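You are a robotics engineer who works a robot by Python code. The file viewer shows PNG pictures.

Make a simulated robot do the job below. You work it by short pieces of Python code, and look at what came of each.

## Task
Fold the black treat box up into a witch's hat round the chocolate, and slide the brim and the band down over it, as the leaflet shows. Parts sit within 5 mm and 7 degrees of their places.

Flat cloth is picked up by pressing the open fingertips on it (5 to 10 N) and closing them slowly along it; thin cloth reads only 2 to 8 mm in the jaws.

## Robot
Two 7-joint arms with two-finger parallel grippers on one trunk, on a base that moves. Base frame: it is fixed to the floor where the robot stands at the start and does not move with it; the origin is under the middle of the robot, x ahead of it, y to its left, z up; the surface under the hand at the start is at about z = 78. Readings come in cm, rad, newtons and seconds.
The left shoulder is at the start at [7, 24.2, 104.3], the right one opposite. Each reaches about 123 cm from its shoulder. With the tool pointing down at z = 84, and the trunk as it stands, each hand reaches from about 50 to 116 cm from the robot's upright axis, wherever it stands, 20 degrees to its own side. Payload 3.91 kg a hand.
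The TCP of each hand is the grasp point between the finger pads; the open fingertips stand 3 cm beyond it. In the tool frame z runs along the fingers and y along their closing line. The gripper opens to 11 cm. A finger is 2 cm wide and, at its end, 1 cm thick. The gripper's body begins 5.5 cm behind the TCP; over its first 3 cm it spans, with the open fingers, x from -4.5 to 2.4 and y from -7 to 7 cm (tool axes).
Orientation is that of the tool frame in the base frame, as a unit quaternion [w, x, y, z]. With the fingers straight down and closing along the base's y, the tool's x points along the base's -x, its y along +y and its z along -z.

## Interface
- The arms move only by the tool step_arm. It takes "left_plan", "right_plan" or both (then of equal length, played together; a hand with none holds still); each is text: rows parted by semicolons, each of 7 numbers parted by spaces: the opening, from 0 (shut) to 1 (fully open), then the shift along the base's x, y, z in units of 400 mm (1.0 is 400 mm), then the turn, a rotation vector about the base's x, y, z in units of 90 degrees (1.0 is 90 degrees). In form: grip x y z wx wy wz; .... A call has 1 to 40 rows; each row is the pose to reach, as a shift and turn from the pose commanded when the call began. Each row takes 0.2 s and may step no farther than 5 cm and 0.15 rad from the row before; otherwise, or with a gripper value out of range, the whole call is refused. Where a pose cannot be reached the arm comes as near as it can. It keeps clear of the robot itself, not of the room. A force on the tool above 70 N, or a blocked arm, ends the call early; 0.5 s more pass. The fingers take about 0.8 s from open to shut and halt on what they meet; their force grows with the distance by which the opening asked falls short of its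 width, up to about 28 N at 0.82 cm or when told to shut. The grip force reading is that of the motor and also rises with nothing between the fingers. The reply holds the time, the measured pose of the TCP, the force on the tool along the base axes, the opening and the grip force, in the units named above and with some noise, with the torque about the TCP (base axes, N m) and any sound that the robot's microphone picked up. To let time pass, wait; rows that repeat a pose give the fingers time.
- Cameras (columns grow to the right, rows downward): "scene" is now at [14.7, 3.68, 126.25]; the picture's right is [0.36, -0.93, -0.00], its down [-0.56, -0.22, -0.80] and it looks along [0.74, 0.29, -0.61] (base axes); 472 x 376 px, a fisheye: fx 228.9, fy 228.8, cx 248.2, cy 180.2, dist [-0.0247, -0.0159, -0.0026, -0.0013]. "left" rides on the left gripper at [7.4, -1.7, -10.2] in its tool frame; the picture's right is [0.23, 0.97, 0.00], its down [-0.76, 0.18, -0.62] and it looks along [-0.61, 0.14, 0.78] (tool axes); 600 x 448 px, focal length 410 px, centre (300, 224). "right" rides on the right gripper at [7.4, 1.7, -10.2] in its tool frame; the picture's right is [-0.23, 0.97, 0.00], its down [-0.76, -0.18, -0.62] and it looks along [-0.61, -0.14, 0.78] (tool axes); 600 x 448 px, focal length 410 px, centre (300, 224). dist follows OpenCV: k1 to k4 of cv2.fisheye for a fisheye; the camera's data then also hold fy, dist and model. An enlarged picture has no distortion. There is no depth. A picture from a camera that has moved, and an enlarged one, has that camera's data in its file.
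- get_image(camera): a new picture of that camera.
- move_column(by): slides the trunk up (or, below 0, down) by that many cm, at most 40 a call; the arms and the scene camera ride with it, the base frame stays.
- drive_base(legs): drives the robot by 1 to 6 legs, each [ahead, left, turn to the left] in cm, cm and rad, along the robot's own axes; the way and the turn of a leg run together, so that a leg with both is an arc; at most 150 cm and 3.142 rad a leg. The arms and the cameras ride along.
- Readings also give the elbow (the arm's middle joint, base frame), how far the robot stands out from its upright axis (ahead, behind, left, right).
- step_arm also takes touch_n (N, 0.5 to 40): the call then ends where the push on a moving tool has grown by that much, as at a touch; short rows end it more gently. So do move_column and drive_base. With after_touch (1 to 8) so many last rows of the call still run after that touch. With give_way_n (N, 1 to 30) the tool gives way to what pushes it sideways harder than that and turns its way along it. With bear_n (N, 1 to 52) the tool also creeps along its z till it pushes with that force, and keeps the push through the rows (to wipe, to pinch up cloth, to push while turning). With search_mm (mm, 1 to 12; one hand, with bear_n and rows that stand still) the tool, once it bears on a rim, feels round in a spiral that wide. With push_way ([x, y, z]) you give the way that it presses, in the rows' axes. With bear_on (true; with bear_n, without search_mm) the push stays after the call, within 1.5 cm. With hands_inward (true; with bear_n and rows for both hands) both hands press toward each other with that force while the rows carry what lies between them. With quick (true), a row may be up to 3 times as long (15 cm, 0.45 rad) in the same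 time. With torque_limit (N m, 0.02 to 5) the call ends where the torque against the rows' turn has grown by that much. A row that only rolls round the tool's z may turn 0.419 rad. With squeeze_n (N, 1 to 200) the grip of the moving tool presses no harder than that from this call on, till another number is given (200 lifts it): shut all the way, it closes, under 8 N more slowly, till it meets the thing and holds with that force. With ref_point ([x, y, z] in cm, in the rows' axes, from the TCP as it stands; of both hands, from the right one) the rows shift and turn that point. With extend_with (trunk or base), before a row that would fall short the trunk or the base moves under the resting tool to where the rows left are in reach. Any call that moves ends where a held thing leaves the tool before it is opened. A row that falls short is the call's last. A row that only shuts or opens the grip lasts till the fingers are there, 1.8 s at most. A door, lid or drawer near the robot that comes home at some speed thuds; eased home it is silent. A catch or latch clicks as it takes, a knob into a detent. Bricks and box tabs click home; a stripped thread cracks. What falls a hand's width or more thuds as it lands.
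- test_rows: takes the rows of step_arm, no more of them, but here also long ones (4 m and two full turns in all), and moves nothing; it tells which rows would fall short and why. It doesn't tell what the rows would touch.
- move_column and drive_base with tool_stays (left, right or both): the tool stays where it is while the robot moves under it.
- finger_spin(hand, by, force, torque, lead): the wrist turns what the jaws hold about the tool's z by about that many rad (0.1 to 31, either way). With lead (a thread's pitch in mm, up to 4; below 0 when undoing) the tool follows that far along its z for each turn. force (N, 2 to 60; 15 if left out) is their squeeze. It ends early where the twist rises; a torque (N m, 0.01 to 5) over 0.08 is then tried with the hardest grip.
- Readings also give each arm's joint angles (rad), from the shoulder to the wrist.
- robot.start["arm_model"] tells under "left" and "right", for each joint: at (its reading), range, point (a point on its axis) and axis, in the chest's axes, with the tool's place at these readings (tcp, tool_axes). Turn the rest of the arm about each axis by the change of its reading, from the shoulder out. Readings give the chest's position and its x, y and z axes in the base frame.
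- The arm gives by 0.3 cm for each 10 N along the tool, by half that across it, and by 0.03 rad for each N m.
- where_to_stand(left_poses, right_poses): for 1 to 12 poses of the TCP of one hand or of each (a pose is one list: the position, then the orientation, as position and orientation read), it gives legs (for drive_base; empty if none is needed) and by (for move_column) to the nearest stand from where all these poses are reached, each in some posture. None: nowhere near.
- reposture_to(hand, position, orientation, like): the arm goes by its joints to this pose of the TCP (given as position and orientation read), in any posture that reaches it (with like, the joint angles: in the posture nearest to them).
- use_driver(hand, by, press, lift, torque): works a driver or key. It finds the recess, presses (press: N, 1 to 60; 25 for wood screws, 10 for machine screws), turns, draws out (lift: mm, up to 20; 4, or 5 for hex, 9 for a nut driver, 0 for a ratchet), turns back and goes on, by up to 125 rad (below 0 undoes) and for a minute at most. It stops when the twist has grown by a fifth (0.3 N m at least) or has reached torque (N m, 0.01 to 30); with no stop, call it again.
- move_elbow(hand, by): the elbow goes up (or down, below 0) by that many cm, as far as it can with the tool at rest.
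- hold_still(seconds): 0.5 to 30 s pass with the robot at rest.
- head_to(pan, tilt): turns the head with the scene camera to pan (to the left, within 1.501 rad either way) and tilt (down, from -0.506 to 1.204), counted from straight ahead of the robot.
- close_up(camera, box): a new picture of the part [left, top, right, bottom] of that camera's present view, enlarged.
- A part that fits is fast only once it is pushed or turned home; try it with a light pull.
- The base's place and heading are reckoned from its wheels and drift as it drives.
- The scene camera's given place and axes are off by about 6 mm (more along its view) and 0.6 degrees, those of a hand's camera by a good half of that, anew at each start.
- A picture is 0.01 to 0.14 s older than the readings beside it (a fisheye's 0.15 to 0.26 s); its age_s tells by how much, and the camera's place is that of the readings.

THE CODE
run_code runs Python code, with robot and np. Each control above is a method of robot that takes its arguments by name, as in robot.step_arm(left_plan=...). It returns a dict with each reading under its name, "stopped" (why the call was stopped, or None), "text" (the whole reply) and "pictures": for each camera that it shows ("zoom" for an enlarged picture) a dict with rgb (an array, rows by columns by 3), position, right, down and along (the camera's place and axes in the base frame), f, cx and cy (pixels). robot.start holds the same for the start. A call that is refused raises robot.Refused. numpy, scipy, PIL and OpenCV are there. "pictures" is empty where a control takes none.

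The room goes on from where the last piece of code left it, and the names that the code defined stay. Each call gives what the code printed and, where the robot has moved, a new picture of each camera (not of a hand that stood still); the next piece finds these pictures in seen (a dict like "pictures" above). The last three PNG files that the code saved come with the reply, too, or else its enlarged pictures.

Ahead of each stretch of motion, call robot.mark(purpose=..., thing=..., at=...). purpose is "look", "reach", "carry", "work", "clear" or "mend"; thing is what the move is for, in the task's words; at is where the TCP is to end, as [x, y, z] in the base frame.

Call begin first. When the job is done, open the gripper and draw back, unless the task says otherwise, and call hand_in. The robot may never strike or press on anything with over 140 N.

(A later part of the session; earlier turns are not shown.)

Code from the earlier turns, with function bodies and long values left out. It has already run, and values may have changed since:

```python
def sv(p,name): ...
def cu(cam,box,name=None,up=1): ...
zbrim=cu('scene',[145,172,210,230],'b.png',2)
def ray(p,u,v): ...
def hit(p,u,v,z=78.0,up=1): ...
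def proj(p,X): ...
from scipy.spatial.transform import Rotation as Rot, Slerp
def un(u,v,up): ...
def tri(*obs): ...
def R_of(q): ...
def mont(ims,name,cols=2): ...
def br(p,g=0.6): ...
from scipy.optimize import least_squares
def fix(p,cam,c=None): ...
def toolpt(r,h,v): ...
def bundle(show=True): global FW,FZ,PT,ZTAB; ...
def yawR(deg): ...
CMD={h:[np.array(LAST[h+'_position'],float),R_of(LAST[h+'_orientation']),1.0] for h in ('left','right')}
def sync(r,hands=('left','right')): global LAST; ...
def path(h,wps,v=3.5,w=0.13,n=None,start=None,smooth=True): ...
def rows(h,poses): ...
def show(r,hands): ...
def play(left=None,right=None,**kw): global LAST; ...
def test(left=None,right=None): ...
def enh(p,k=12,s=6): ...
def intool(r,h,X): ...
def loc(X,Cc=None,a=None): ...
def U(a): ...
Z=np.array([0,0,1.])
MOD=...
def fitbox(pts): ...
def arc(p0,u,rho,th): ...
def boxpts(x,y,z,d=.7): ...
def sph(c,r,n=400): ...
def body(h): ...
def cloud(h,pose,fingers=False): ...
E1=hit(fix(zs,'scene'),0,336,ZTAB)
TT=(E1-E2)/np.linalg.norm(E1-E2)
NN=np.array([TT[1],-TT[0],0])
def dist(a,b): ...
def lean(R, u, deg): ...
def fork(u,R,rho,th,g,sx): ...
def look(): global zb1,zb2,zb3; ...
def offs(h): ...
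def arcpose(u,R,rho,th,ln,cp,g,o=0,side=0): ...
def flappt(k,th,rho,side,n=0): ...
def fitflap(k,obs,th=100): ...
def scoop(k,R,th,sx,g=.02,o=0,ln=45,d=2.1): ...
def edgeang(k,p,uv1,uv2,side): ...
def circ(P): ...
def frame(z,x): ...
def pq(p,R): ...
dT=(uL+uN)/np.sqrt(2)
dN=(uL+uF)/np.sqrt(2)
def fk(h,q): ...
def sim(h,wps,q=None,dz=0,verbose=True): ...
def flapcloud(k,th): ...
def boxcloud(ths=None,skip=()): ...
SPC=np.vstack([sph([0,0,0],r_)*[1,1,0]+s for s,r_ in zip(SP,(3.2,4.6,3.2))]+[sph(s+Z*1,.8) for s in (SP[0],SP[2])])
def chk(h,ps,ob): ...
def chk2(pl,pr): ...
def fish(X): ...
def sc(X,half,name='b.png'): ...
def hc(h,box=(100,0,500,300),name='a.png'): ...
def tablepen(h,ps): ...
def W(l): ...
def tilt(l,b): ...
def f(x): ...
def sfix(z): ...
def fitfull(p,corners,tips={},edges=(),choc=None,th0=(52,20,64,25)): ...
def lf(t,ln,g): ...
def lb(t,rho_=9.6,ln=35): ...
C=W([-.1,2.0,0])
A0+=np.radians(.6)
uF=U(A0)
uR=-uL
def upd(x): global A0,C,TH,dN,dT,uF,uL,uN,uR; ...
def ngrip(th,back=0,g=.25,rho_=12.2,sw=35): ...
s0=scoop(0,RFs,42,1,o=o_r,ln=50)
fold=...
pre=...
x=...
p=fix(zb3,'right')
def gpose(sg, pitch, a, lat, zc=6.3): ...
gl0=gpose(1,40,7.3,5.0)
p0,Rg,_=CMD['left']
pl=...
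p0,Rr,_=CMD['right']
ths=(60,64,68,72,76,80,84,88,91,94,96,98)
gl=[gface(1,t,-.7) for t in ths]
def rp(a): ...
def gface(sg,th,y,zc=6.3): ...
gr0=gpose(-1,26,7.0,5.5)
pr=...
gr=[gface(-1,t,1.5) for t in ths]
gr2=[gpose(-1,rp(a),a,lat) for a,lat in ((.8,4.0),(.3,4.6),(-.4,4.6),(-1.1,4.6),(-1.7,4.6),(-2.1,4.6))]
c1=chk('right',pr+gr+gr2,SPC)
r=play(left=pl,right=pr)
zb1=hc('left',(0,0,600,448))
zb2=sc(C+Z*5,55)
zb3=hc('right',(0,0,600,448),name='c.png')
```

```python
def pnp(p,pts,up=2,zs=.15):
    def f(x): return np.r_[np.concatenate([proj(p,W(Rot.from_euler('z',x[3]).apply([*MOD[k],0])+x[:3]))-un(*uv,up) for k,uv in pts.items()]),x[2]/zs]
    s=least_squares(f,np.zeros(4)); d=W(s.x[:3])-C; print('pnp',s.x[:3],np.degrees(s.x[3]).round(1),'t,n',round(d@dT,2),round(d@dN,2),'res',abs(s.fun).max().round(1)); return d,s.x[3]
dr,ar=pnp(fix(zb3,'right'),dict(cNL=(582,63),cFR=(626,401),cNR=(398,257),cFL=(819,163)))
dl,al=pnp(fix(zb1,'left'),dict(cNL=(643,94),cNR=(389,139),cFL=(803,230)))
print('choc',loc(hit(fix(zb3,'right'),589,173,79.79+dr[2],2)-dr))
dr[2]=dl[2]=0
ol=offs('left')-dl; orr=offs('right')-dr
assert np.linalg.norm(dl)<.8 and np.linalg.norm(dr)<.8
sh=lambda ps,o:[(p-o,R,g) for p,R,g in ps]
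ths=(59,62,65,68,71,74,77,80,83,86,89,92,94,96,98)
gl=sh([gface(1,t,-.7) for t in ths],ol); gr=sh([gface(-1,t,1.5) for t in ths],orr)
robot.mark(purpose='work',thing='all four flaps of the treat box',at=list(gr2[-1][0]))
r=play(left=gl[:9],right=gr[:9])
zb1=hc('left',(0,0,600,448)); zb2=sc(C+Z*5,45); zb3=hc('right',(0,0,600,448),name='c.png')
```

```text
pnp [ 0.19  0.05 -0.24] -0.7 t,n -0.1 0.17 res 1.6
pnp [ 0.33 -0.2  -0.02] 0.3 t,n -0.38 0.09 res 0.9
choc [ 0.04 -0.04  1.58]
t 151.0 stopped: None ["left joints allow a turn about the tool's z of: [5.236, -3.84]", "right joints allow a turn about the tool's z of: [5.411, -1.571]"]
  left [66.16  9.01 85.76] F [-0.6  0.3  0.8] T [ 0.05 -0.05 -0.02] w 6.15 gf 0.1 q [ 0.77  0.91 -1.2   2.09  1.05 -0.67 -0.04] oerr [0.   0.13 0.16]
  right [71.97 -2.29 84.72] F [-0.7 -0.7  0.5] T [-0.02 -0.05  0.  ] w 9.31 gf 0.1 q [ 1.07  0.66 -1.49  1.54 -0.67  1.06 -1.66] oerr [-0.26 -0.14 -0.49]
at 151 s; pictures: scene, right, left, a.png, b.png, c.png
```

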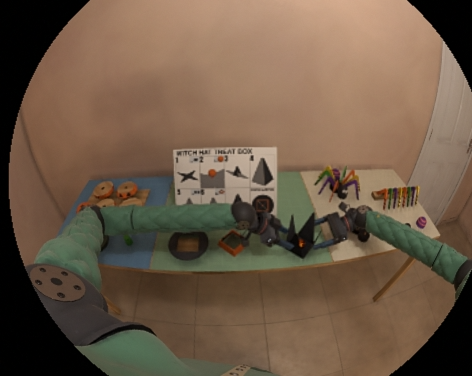

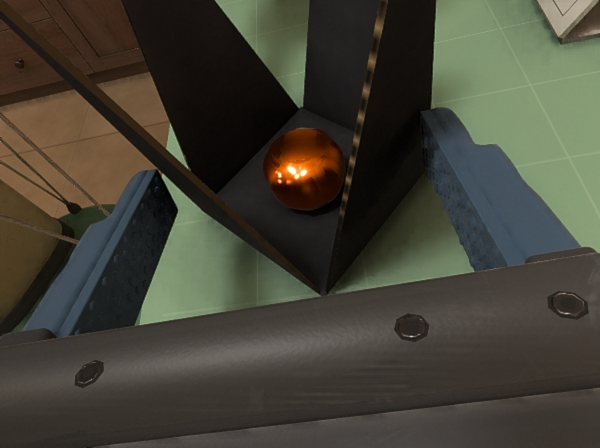

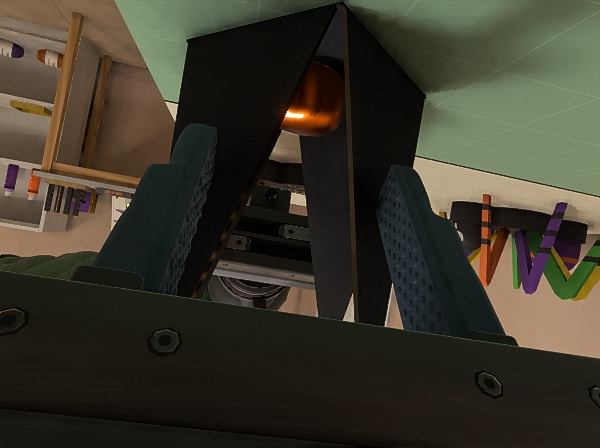

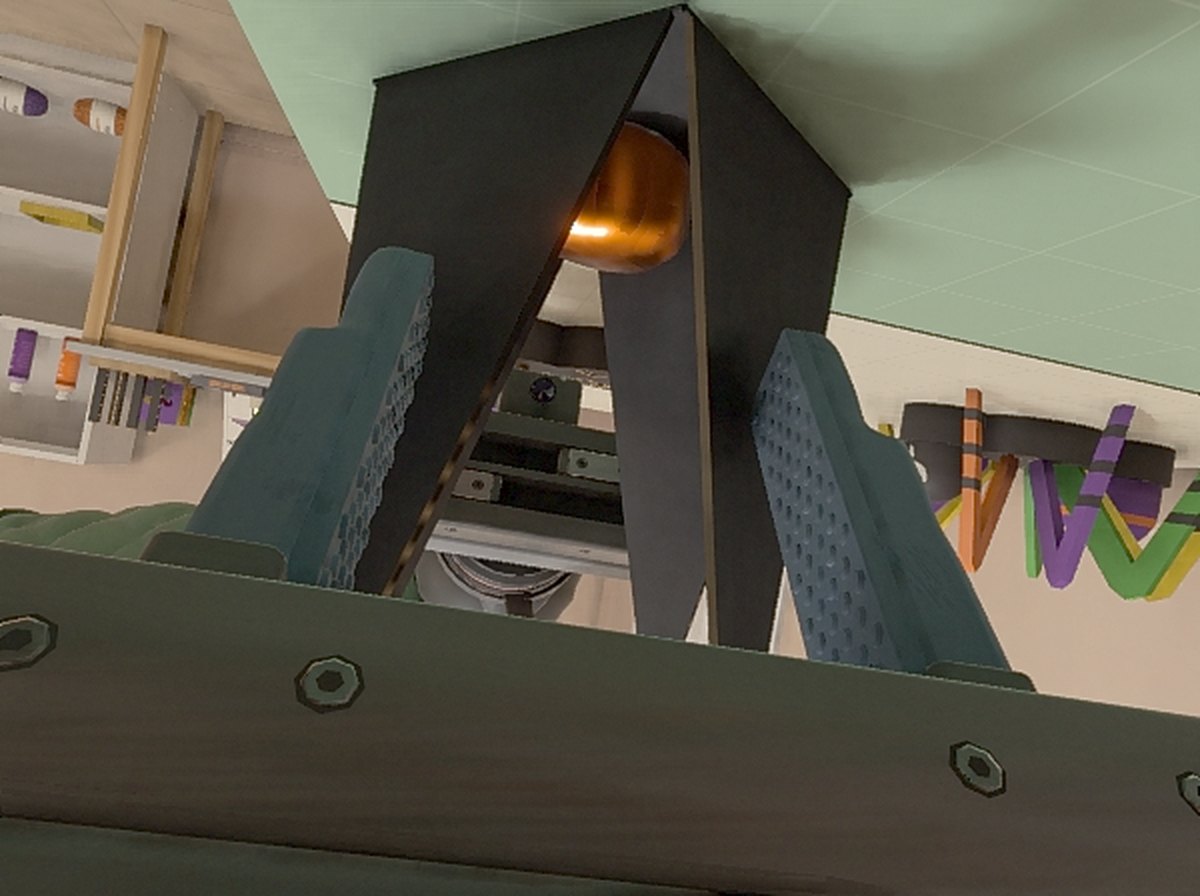

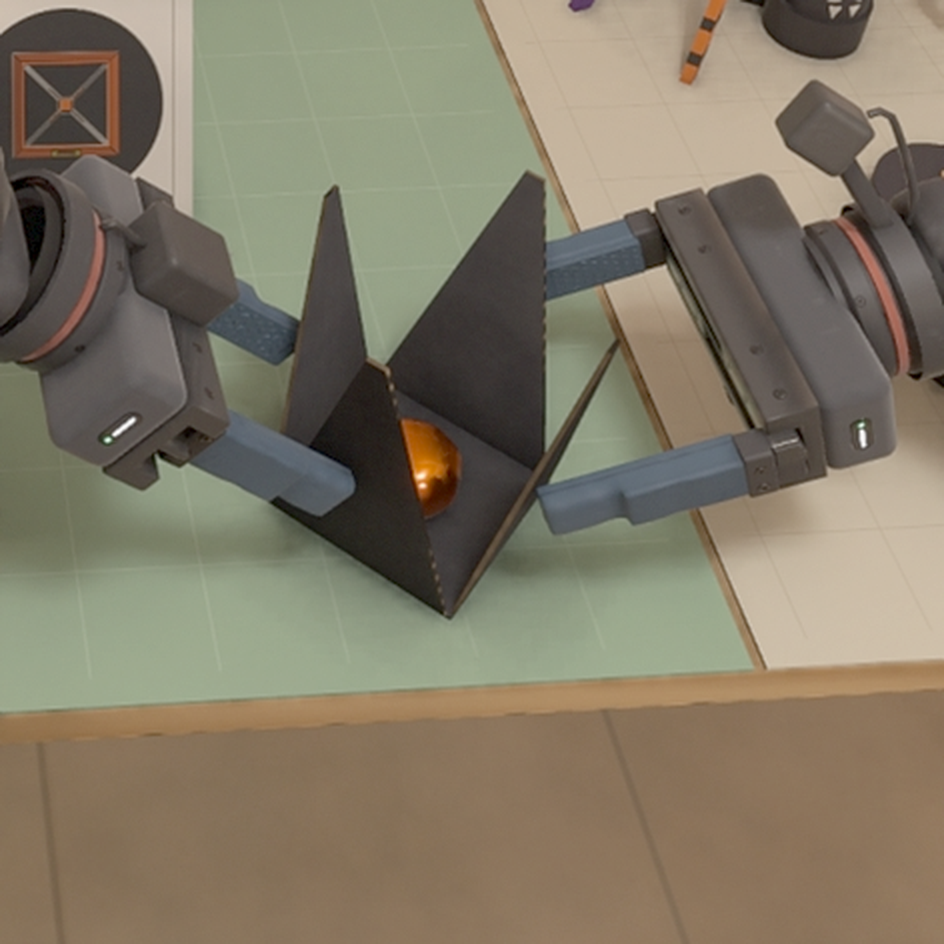

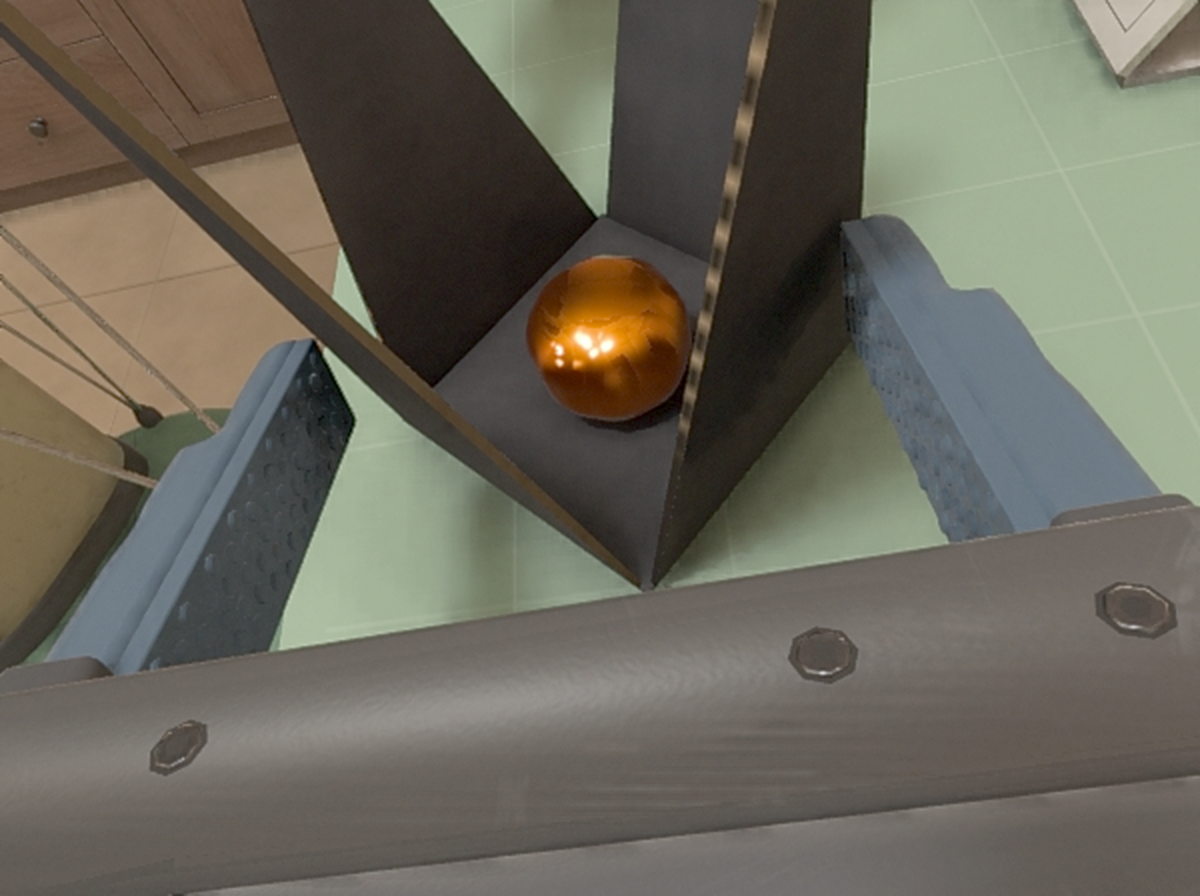

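```python
pnp(fix(zb1,'left'),dict(cNL=(682,5),cNR=(373,80),cFL=(852,194)))
r=play(left=gl[9:],right=gr[9:])
zb1=hc('left',(0,0,600,448)); zb2=sc(C+Z*5,45); zb3=hc('right',(0,0,600,448),name='c.png')
```

```text
pnp [ 0.17 -0.11 -0.01] 0.2 t,n -0.2 0.04 res 0.3
t 152.7 stopped: None ["left joints allow a turn about the tool's z of: [5.236, -3.84]", "right joints allow a turn about the tool's z of: [5.411, -1.571]"]
  left [66.56  8.04 85.77] F [0.4 0.1 0.4] T [ 0.    0.   -0.02] w 3.77 gf 0.5 q [ 0.78  0.89 -1.2   2.08  1.03 -0.68 -0.02] oerr [-0.08 -0.    0.13]
  right [71.27 -1.23 84.55] F [ 1.2 -0.5 -0.2] T [-0.03 -0.02  0.  ] w 6.9 gf 0.2 q [ 1.05  0.65 -1.48  1.54 -0.65  1.05 -1.67] oerr [-0.38 -0.07 -0.29]
at 153 s; pictures: scene, right, left, a.png, b.png, c.png
```

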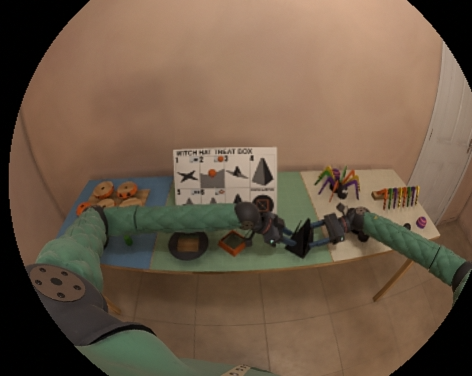

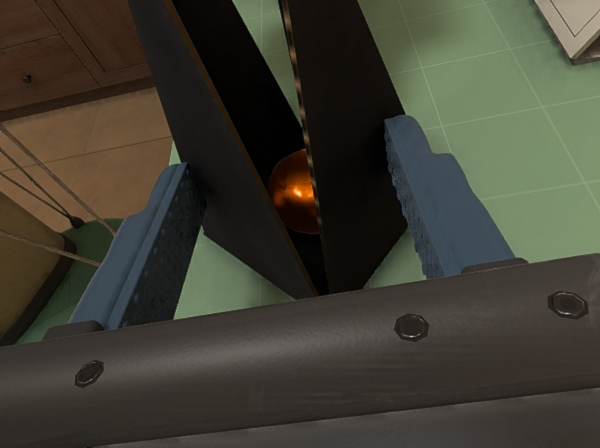

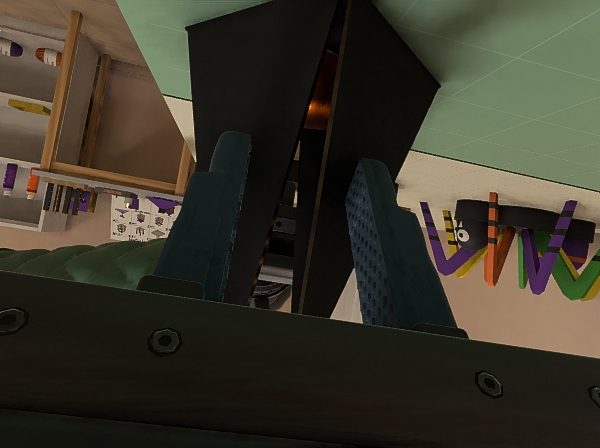

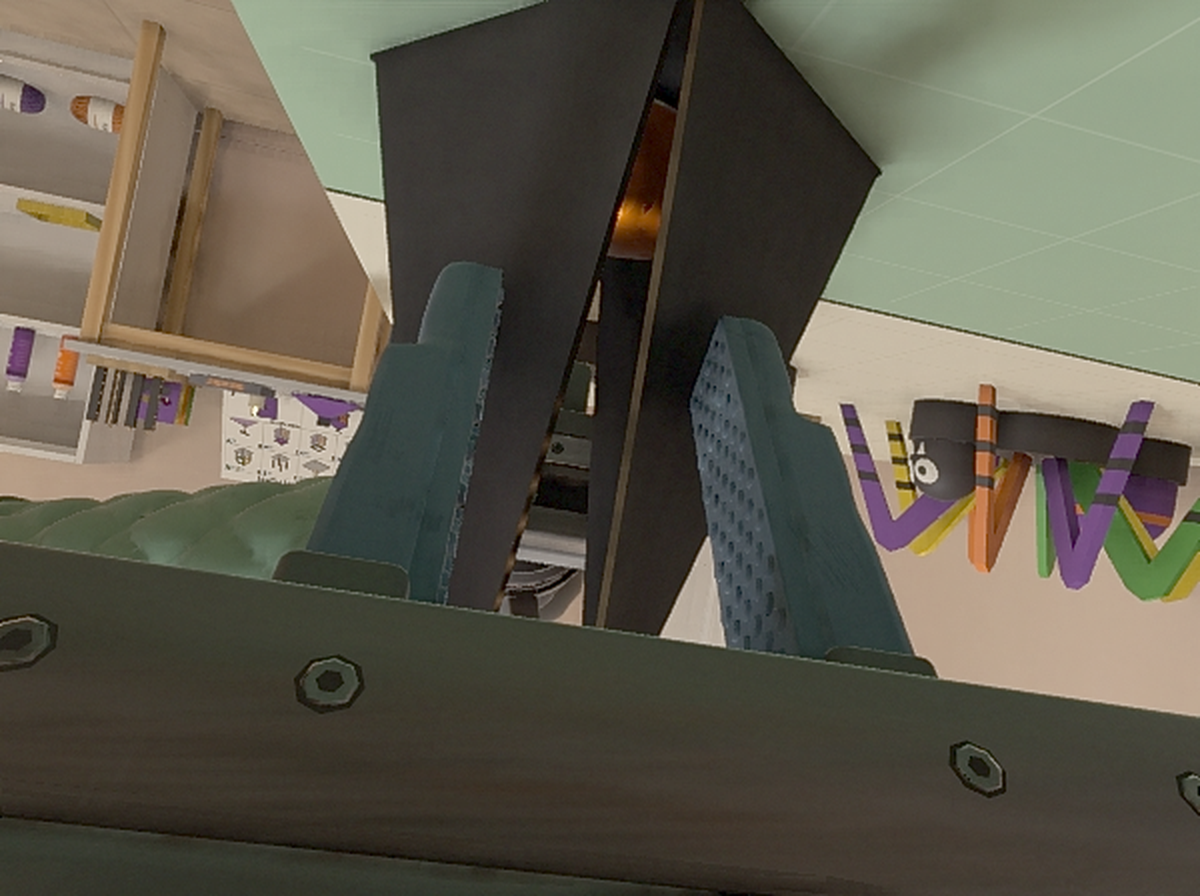

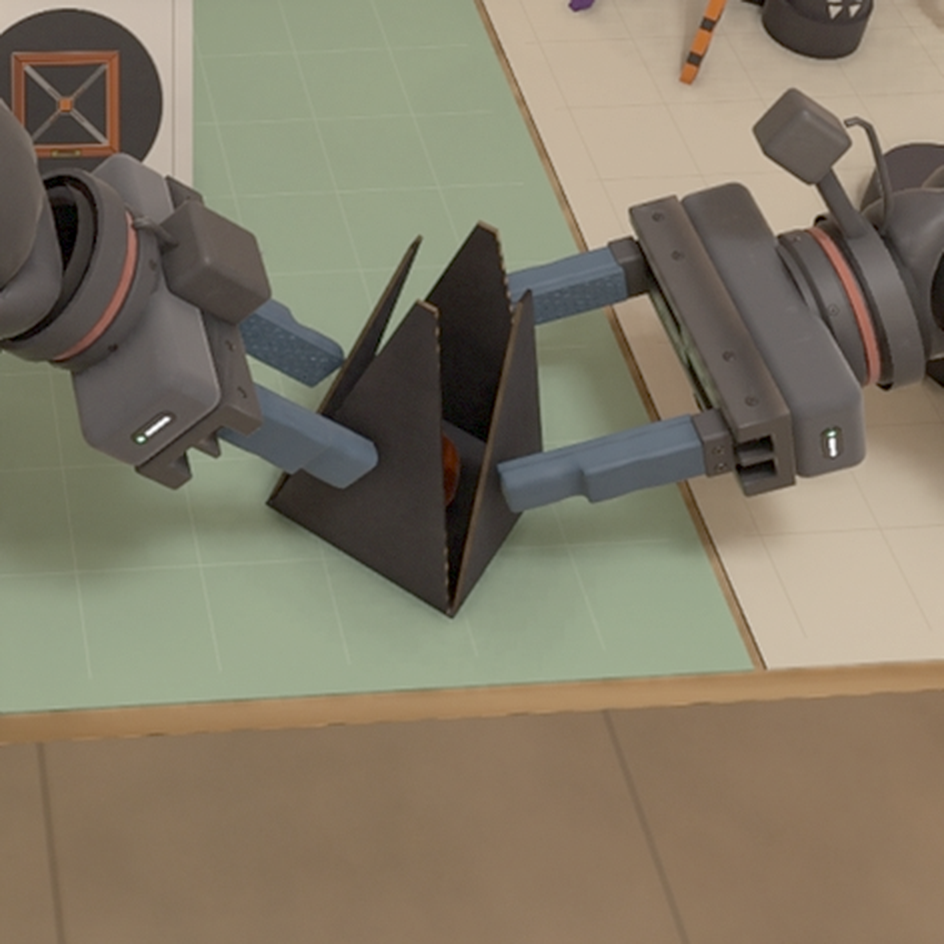

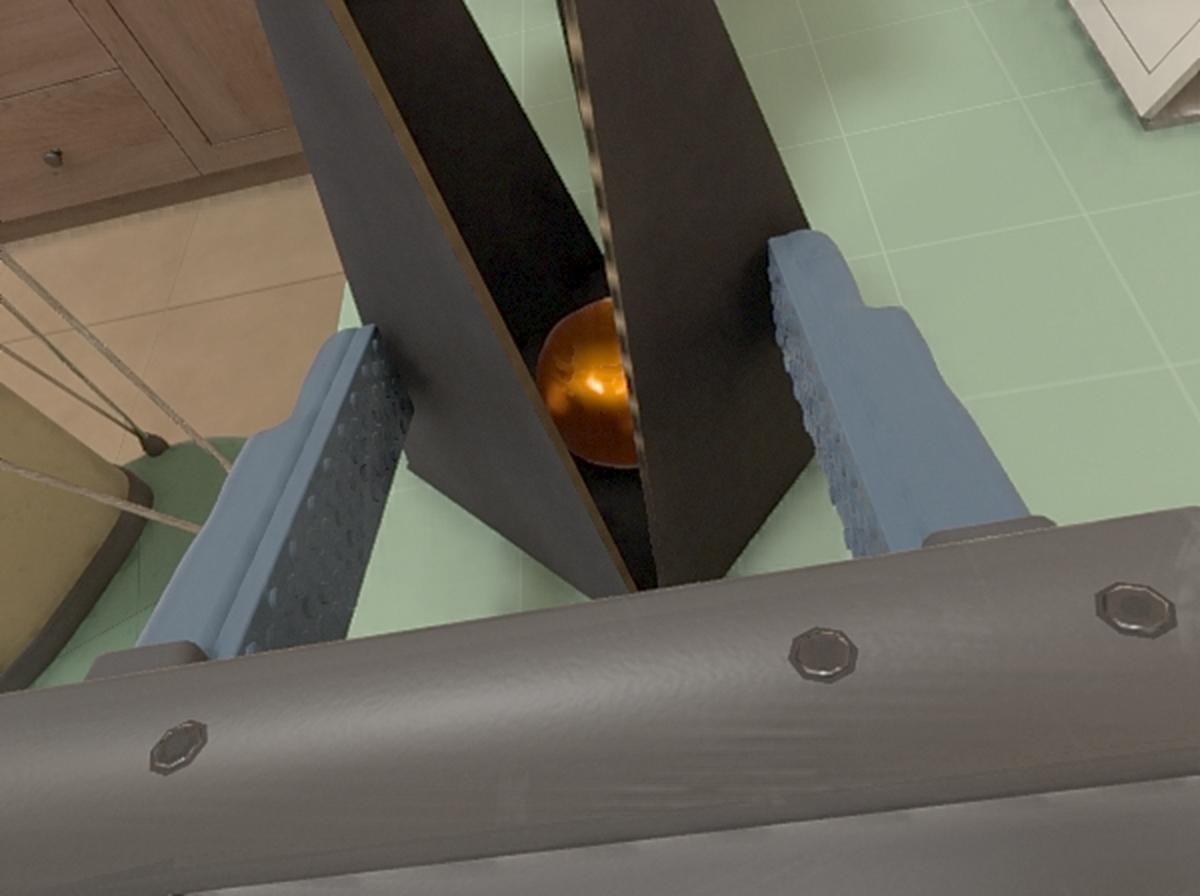

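```python
gr2=sh([gpose(-1,rp(a),a,lat) for a,lat in ((1.2,3.8),(.9,4.15),(.55,4.45),(.2,4.65),(-.3,4.65),(-.8,4.65),(-1.3,4.65),(-1.8,4.65),(-2.1,4.65),(-2.1,4.3))],orr)
gl2=sh([gface(1,t,-.7) for t in (98,98,98,99,100)],ol)
gl2=[(p,R,gl[-1][2]) for p,R,g in gl2]
r=play(left=gl2,right=gr2)
zb1=hc('left',(0,0,600,448)); zb2=sc(C+Z*5,45); zb3=hc('right',(0,0,600,448),name='c.png')
```

```text
t 155.7 stopped: None ["left joints allow a turn about the tool's z of: [5.236, -3.84]", "right joints allow a turn about the tool's z of: [5.411, -1.571]"]
  left [66.56  7.83 85.7 ] F [ 0.6 -0.4 -0.7] T [ 0.    0.01 -0.02] w 3.74 gf 0.0 q [ 0.78  0.89 -1.2   2.08  1.03 -0.68 -0.02] oerr [-0.07  0.12 -0.02]
  right [69.7   1.87 84.33] F [-0.4 -0.4  0.3] T [0. 0. 0.] w 8.37 gf 1.1 q [ 0.99  0.61 -1.45  1.53 -0.58  1.05 -1.72] oerr [-0.31  0.11 -0.  ]
at 156 s; pictures: scene, right, a.png, b.png, c.png
```

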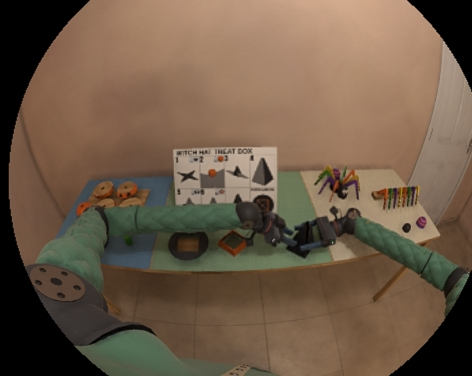

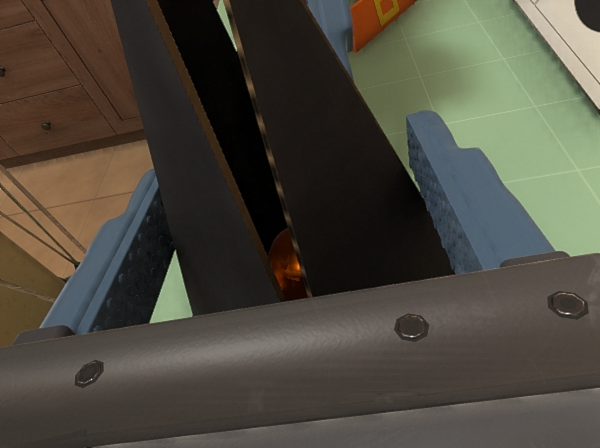

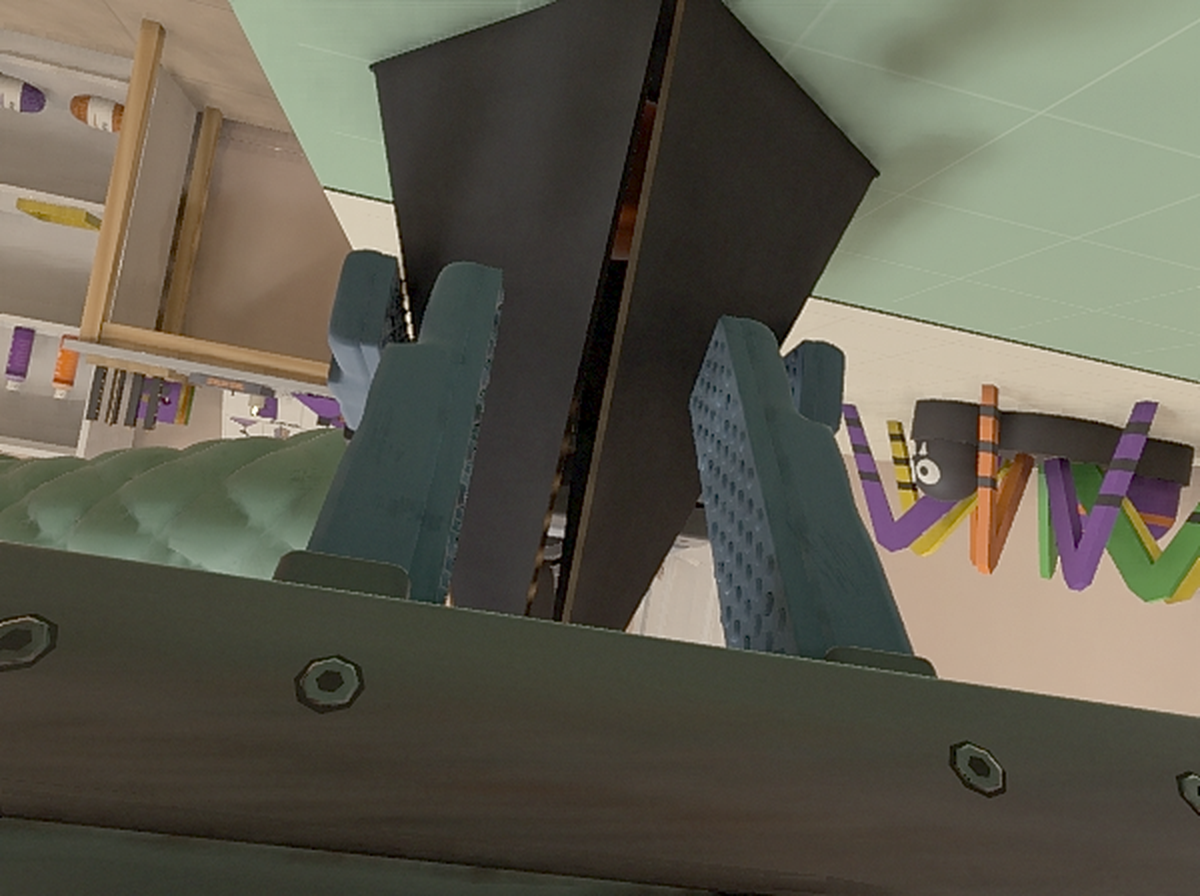

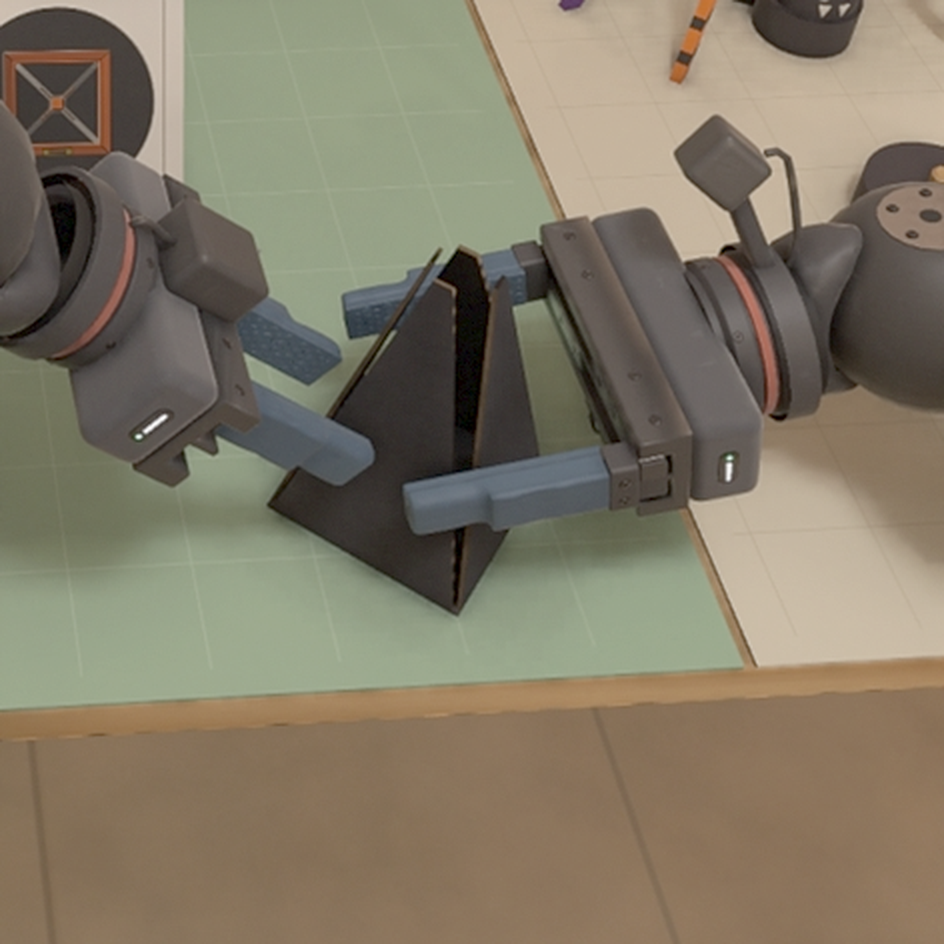

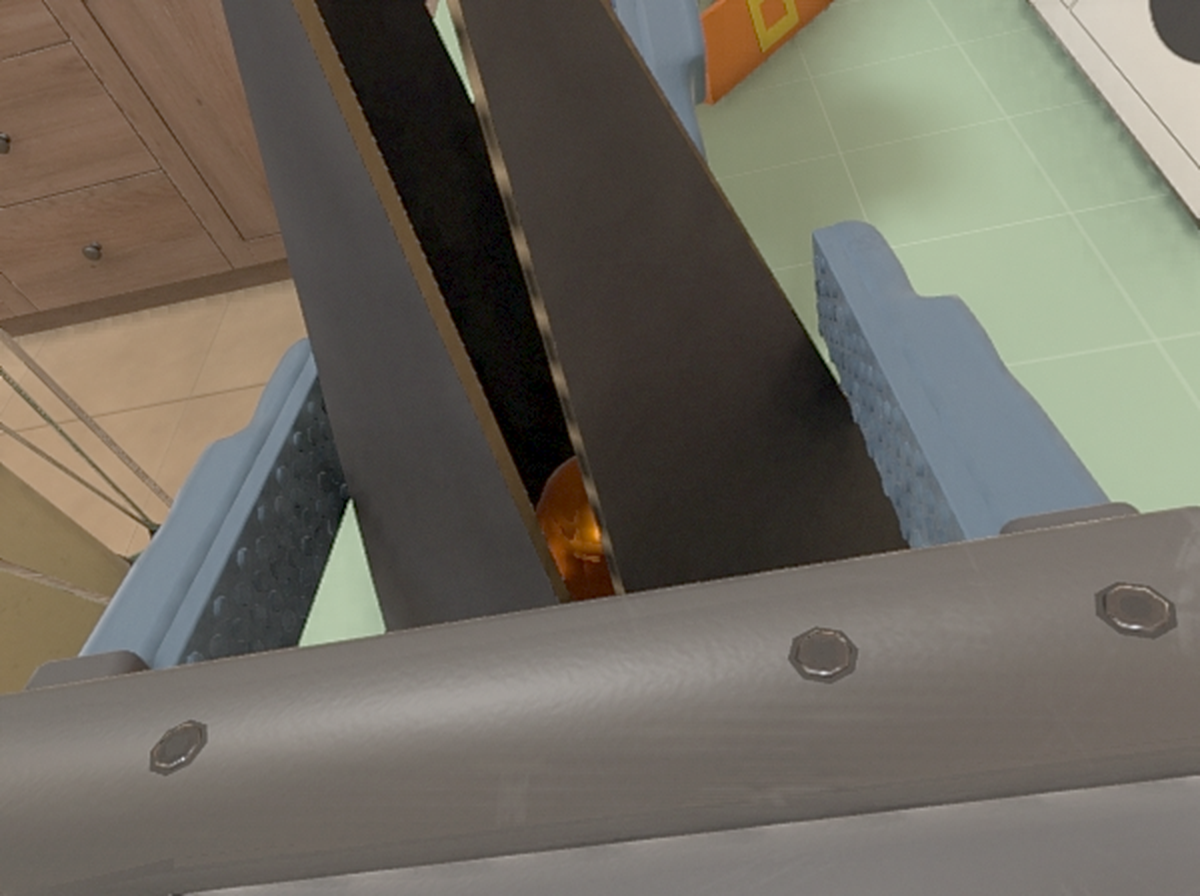

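```python
zb4=sc(C+Z*10,18,'c.png')
x=fitfull(sfix(zb2),dict(cNR=(458,613),cNL=(267,506)),{0:(468,250),1:(438,254),2:(446,285),3:(499,283)},[],None,th0=(101,101,101,101))
BA=np.radians(25.05); BZ=80.0; BC=np.array([54.6,42.53,BZ])
def bgrip(c,ang,rad=8.4,g=.18):
    d=U(ang+np.radians(10)); s=np.cross(Z,d); return (c-d*rad-s*1.0,frame(d,s),g)
bp=bgrip(BC+Z*1.5,BA,14.5,.18)
p0,Rl,g=CMD['left']; S=Slerp([0,1],Rot.concatenate([Rl,bp[1]]))
wps=[(p0+dT*4+Z*1,Rl,g),(C+dT*17-dN*7+Z*10,S(.4),.25),(bp[0]-TT*8-NN*2+Z*5,S(.85),.18),bp]
pl=path('left',wps,v=2.6,w=.13)
BANDC=np.array([62.28,27.08,ZTAB]); BANDP=Rot.from_euler('z',71.3,degrees=True).apply(boxpts((-4.4,4.4),(-4.4,4.4),(0,2.6)))+BANDC
def brimcloud(c,ang):
    P=boxpts((-8,8),(-8,8),(0,0),.4); P=P[(np.hypot(P[:,0],P[:,1])<=8.05)&(abs(P[:,:2]).max(1)>=4.1)]; return Rot.from_euler('z',ang).apply(P)+c
TH=[101]*4
print(tablepen('left',pl),chk('left',pl,np.vstack([BANDP,brimcloud(BC,BA)])),chk('left',pl,boxcloud()),sep='\n')
sim('left',[('w%d'%i,w[0],w[1]) for i,w in enumerate(wps)]+[('grip',*bgrip(BC,BA)[:2]),('up',*bgrip(BC+Z*7,BA)[:2]),('over',*bgrip(C+dT*8+Z*15,A0)[:2]),('on',*bgrip(C+Z*11,A0)[:2]),('down',*bgrip(C+Z*2.5,A0)[:2])])
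print(tablepen('left',[bgrip(BC,BA),bgrip(C+Z*3,A0)]))
test(left=pl)
```

```text
pos [0.3  0.04 0.02] rot [0.24 0.02 4.24] flaps [103.57 103.74 102.22 100.8 ] choc [0. 0.] res 0.6245486686083979
[5.5 5.8 5.8 5.8 5.9 6.  6.1 6.1 6.  5.8 5.8 5.8 5.9 5.8 5.  3.8 2.6 1.5]
[4.3 4.7 5.9 7.5 8.9 9.  9.  8.7 8.1 7.3 7.2 7.7 8.4 9.3 8.3 6.3 4.7 3.5]
[ 1.9  3.5  5.   6.5  8.   9.7 11.4 13.3 15.3 17.3 19.4 21.5 23.8 25.9 27.6 28.7 29.8 31.1]
w0         [ 0.77  0.96 -1.2   2.1   1.11 -0.65 -0.08] elbow [ 31.73  66.57 103.28] err 0.000 min6 0.65
w1         [ 0.61  0.94 -1.21  2.44  0.1  -1.34  0.35] elbow [27.97 65.86 98.74] err 0.000 min6 0.70
w2         [ 0.43  0.95 -1.45  2.46 -0.8  -1.94  0.22] elbow [21.79 66.12 95.38] err 0.000 min6 1.40
w3         [ 0.33  1.04 -1.46  2.3  -1.01 -1.98  0.28] elbow [17.54 68.79 97.48] err 0.000 min6 1.95
grip       [ 0.44  1.07 -1.5   2.22 -0.9  -1.91  0.38] elbow [ 19.8   69.89 100.23] err 0.000 min6 1.91
up         [ 0.47  1.13 -1.46  2.35 -0.87 -1.93  0.29] elbow [ 19.64  71.49 103.17] err 0.000 min6 1.92
over       [ 0.76  0.86 -1.58  2.36 -0.83 -1.37  0.06] elbow [33.42 62.79 98.9 ] err 0.000 min6 1.37
on         [ 0.76  0.69 -1.58  2.2  -0.83 -1.38  0.05] elbow [37.51 55.7  94.41] err 0.000 min6 1.37
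down       [ 0.7   0.66 -1.63  2.06 -0.94 -1.34  0.17] elbow [35.83 54.54 91.84] err 0.000 min6 1.34
[0.  0.5]
every row is in reach
at 156 s; pictures: scene, c.png
```

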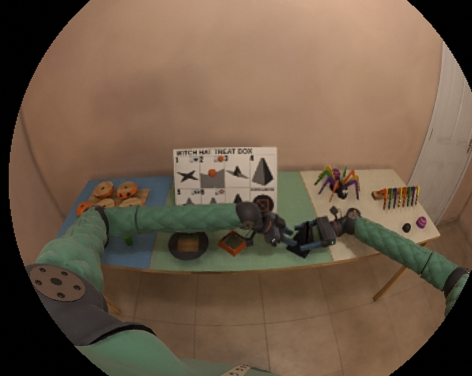

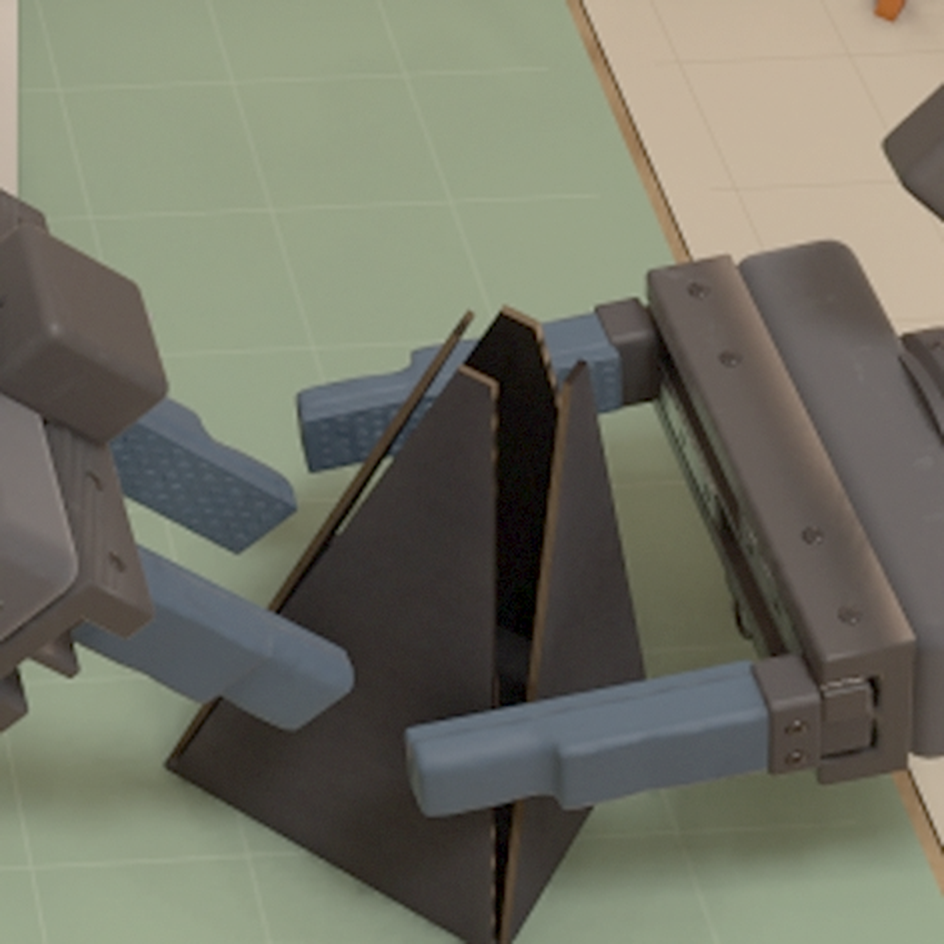

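```python
dT0,dN0=dT.copy(),dN.copy()
def bgrip(c,ang,rad=8.3,g=.18):
    d=U(ang+np.radians(4)); s=np.cross(Z,d); return (c-d*rad-s*1.5,frame(d,s),g)
bp=bgrip(BC+Z*1.7,BA,14.0,.18)
p0,Rl,g=CMD['left']; S=Slerp([0,1],Rot.concatenate([Rl,bp[1]]))
wps=[(p0+dT*4+Z*1,Rl,g),(C+dT*17-dN*7+Z*10,S(.4),.25),(bp[0]-TT*8-NN*2+Z*5,S(.85),.18),bp]
pl=path('left',wps,v=2.6,w=.13)
robot.mark(purpose='reach',thing='brim',at=list(bgrip(BC,BA)[0]))
r=play(left=[(p0+dT*.6,Rl,g)]+pl); show(r,['right']); print(r['left_elbow'],offs('left'))
zb1=hc('left',(0,0,600,448)); zb2=sc(C+Z*6,30); zb3=sc(BC-NN*5,40,'c.png')
```

```text
t 159.8 stopped: None ["left joints allow a turn about the tool's z of: [3.316, -2.793]"]
  left [42.81 34.35 81.74] F [ 0.5 -1.9  0.2] T [ 0.   -0.01  0.02] w 2.01 gf 0.1 q [ 0.24  1.09 -1.39  2.33 -1.08 -1.85  0.3 ] oerr [ 0.06 -0.22 -0.09]
t 159.8 stopped: None ["left joints allow a turn about the tool's z of: [3.316, -2.793]"]
  right [69.72  1.88 84.33] F [-0.5  1.   0.9] T [ 0.    0.05 -0.03] w 8.47 gf 0.6 q [ 0.99  0.61 -1.44  1.52 -0.58  1.05 -1.72] oerr [-0.15 -0.28 -0.14]
[14.44, 70.57, 99.4] [-0.28 -0.07  0.04]
at 160 s; pictures: scene, left, a.png, b.png, c.png
```

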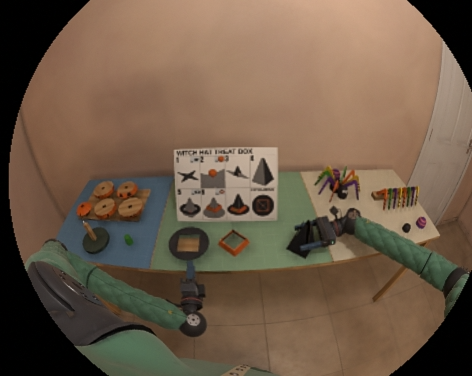

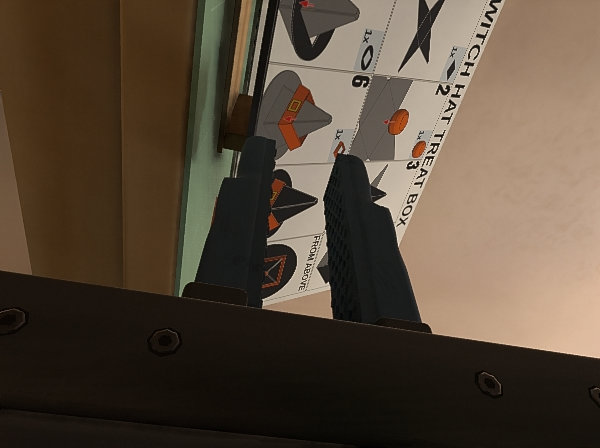

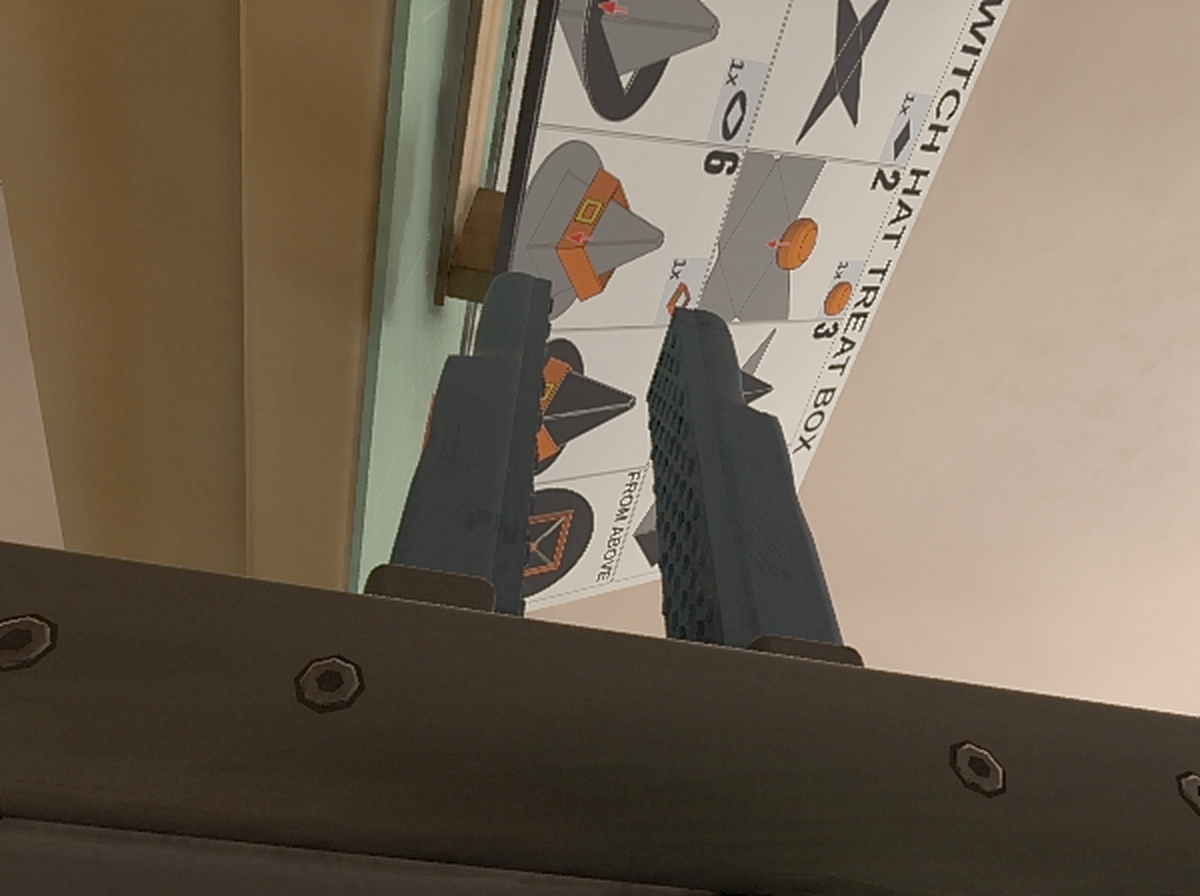

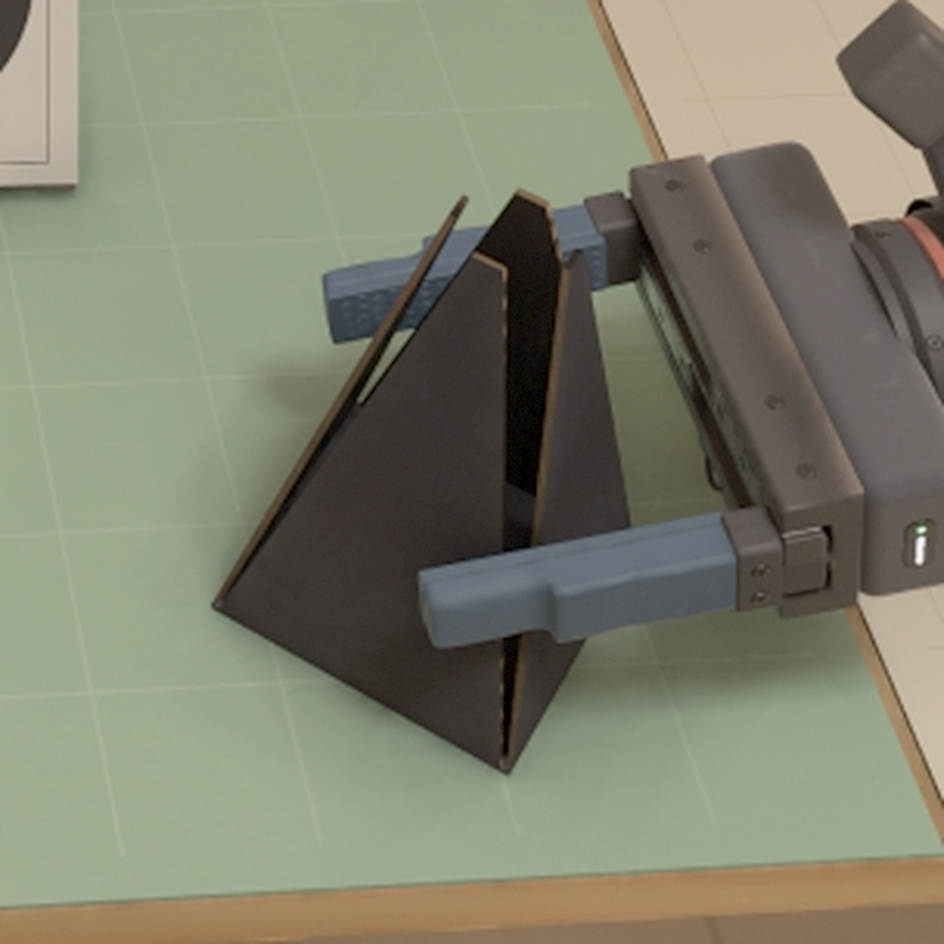

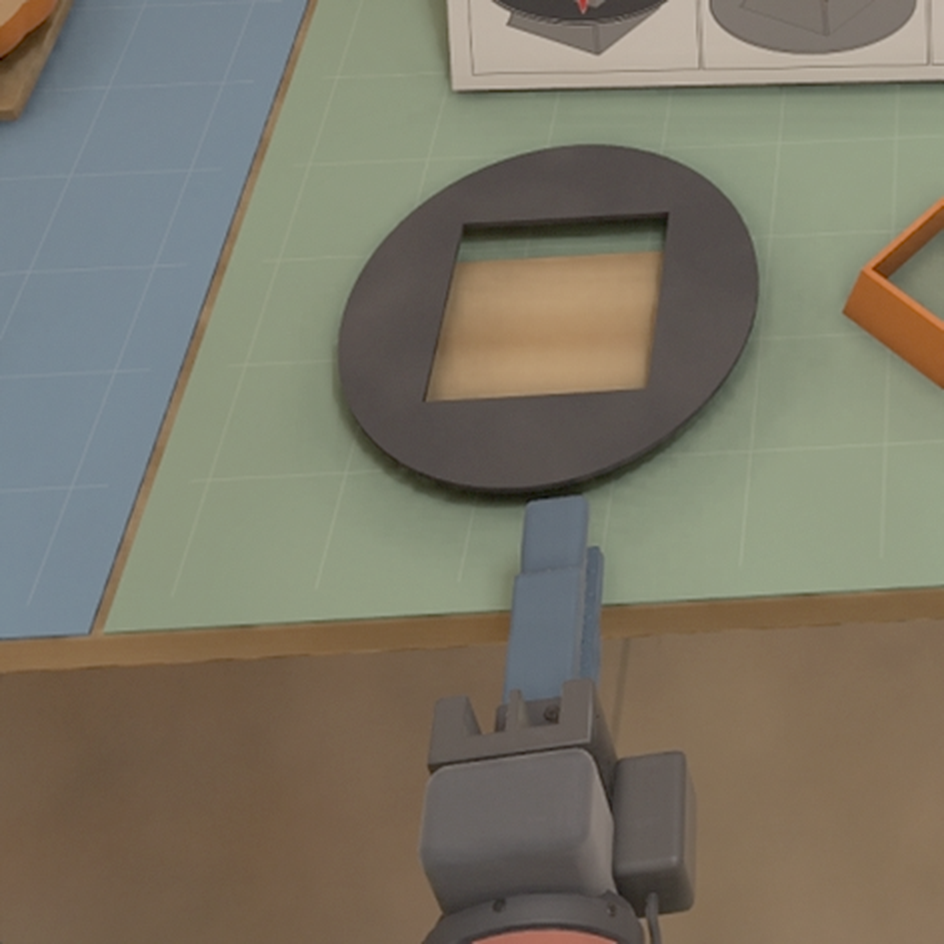

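```python
zb1=hc('left',(150,0,390,179))
p1=fix(zbrim,'scene'); p2=sfix(zb3)
H=[]
for a,b in zip([(352,330),(688,315),(641,547),(272,564)],[(463,224),(669,212),(646,388),(423,402)]):
    X,e=tri((p1,*un(*a,2)),(p2,*un(*b,2))); H.append(X); print(X,e)
p=fix(zb1,'left'); print(p['position'])
print('edge',[(hit(p2,*uv,ZTAB,2)-E1)@NN for uv in [(120,631),(500,613),(930,587)]])
print(proj(p2,toolpt(r,'left',[0,1.9,3]))*2,proj(p2,toolpt(r,'left',[0,7,-5.5]))*2)
```

```text
[56.18 47.75 80.36] [0.12, 0.12]
[59.64 40.3  80.39] [0.12, 0.12]
[52.14 36.79 80.46] [0.15, 0.15]
[48.69 44.2  80.47] [0.15, 0.15]
[30.67 35.93 79.78]
edge [np.float64(-0.4040834426926495), np.float64(-0.46986312153497106), np.float64(-0.33267039318541336)]
[558.   498.91] [508.56 662.53]
at 160 s; pictures: a.png
```

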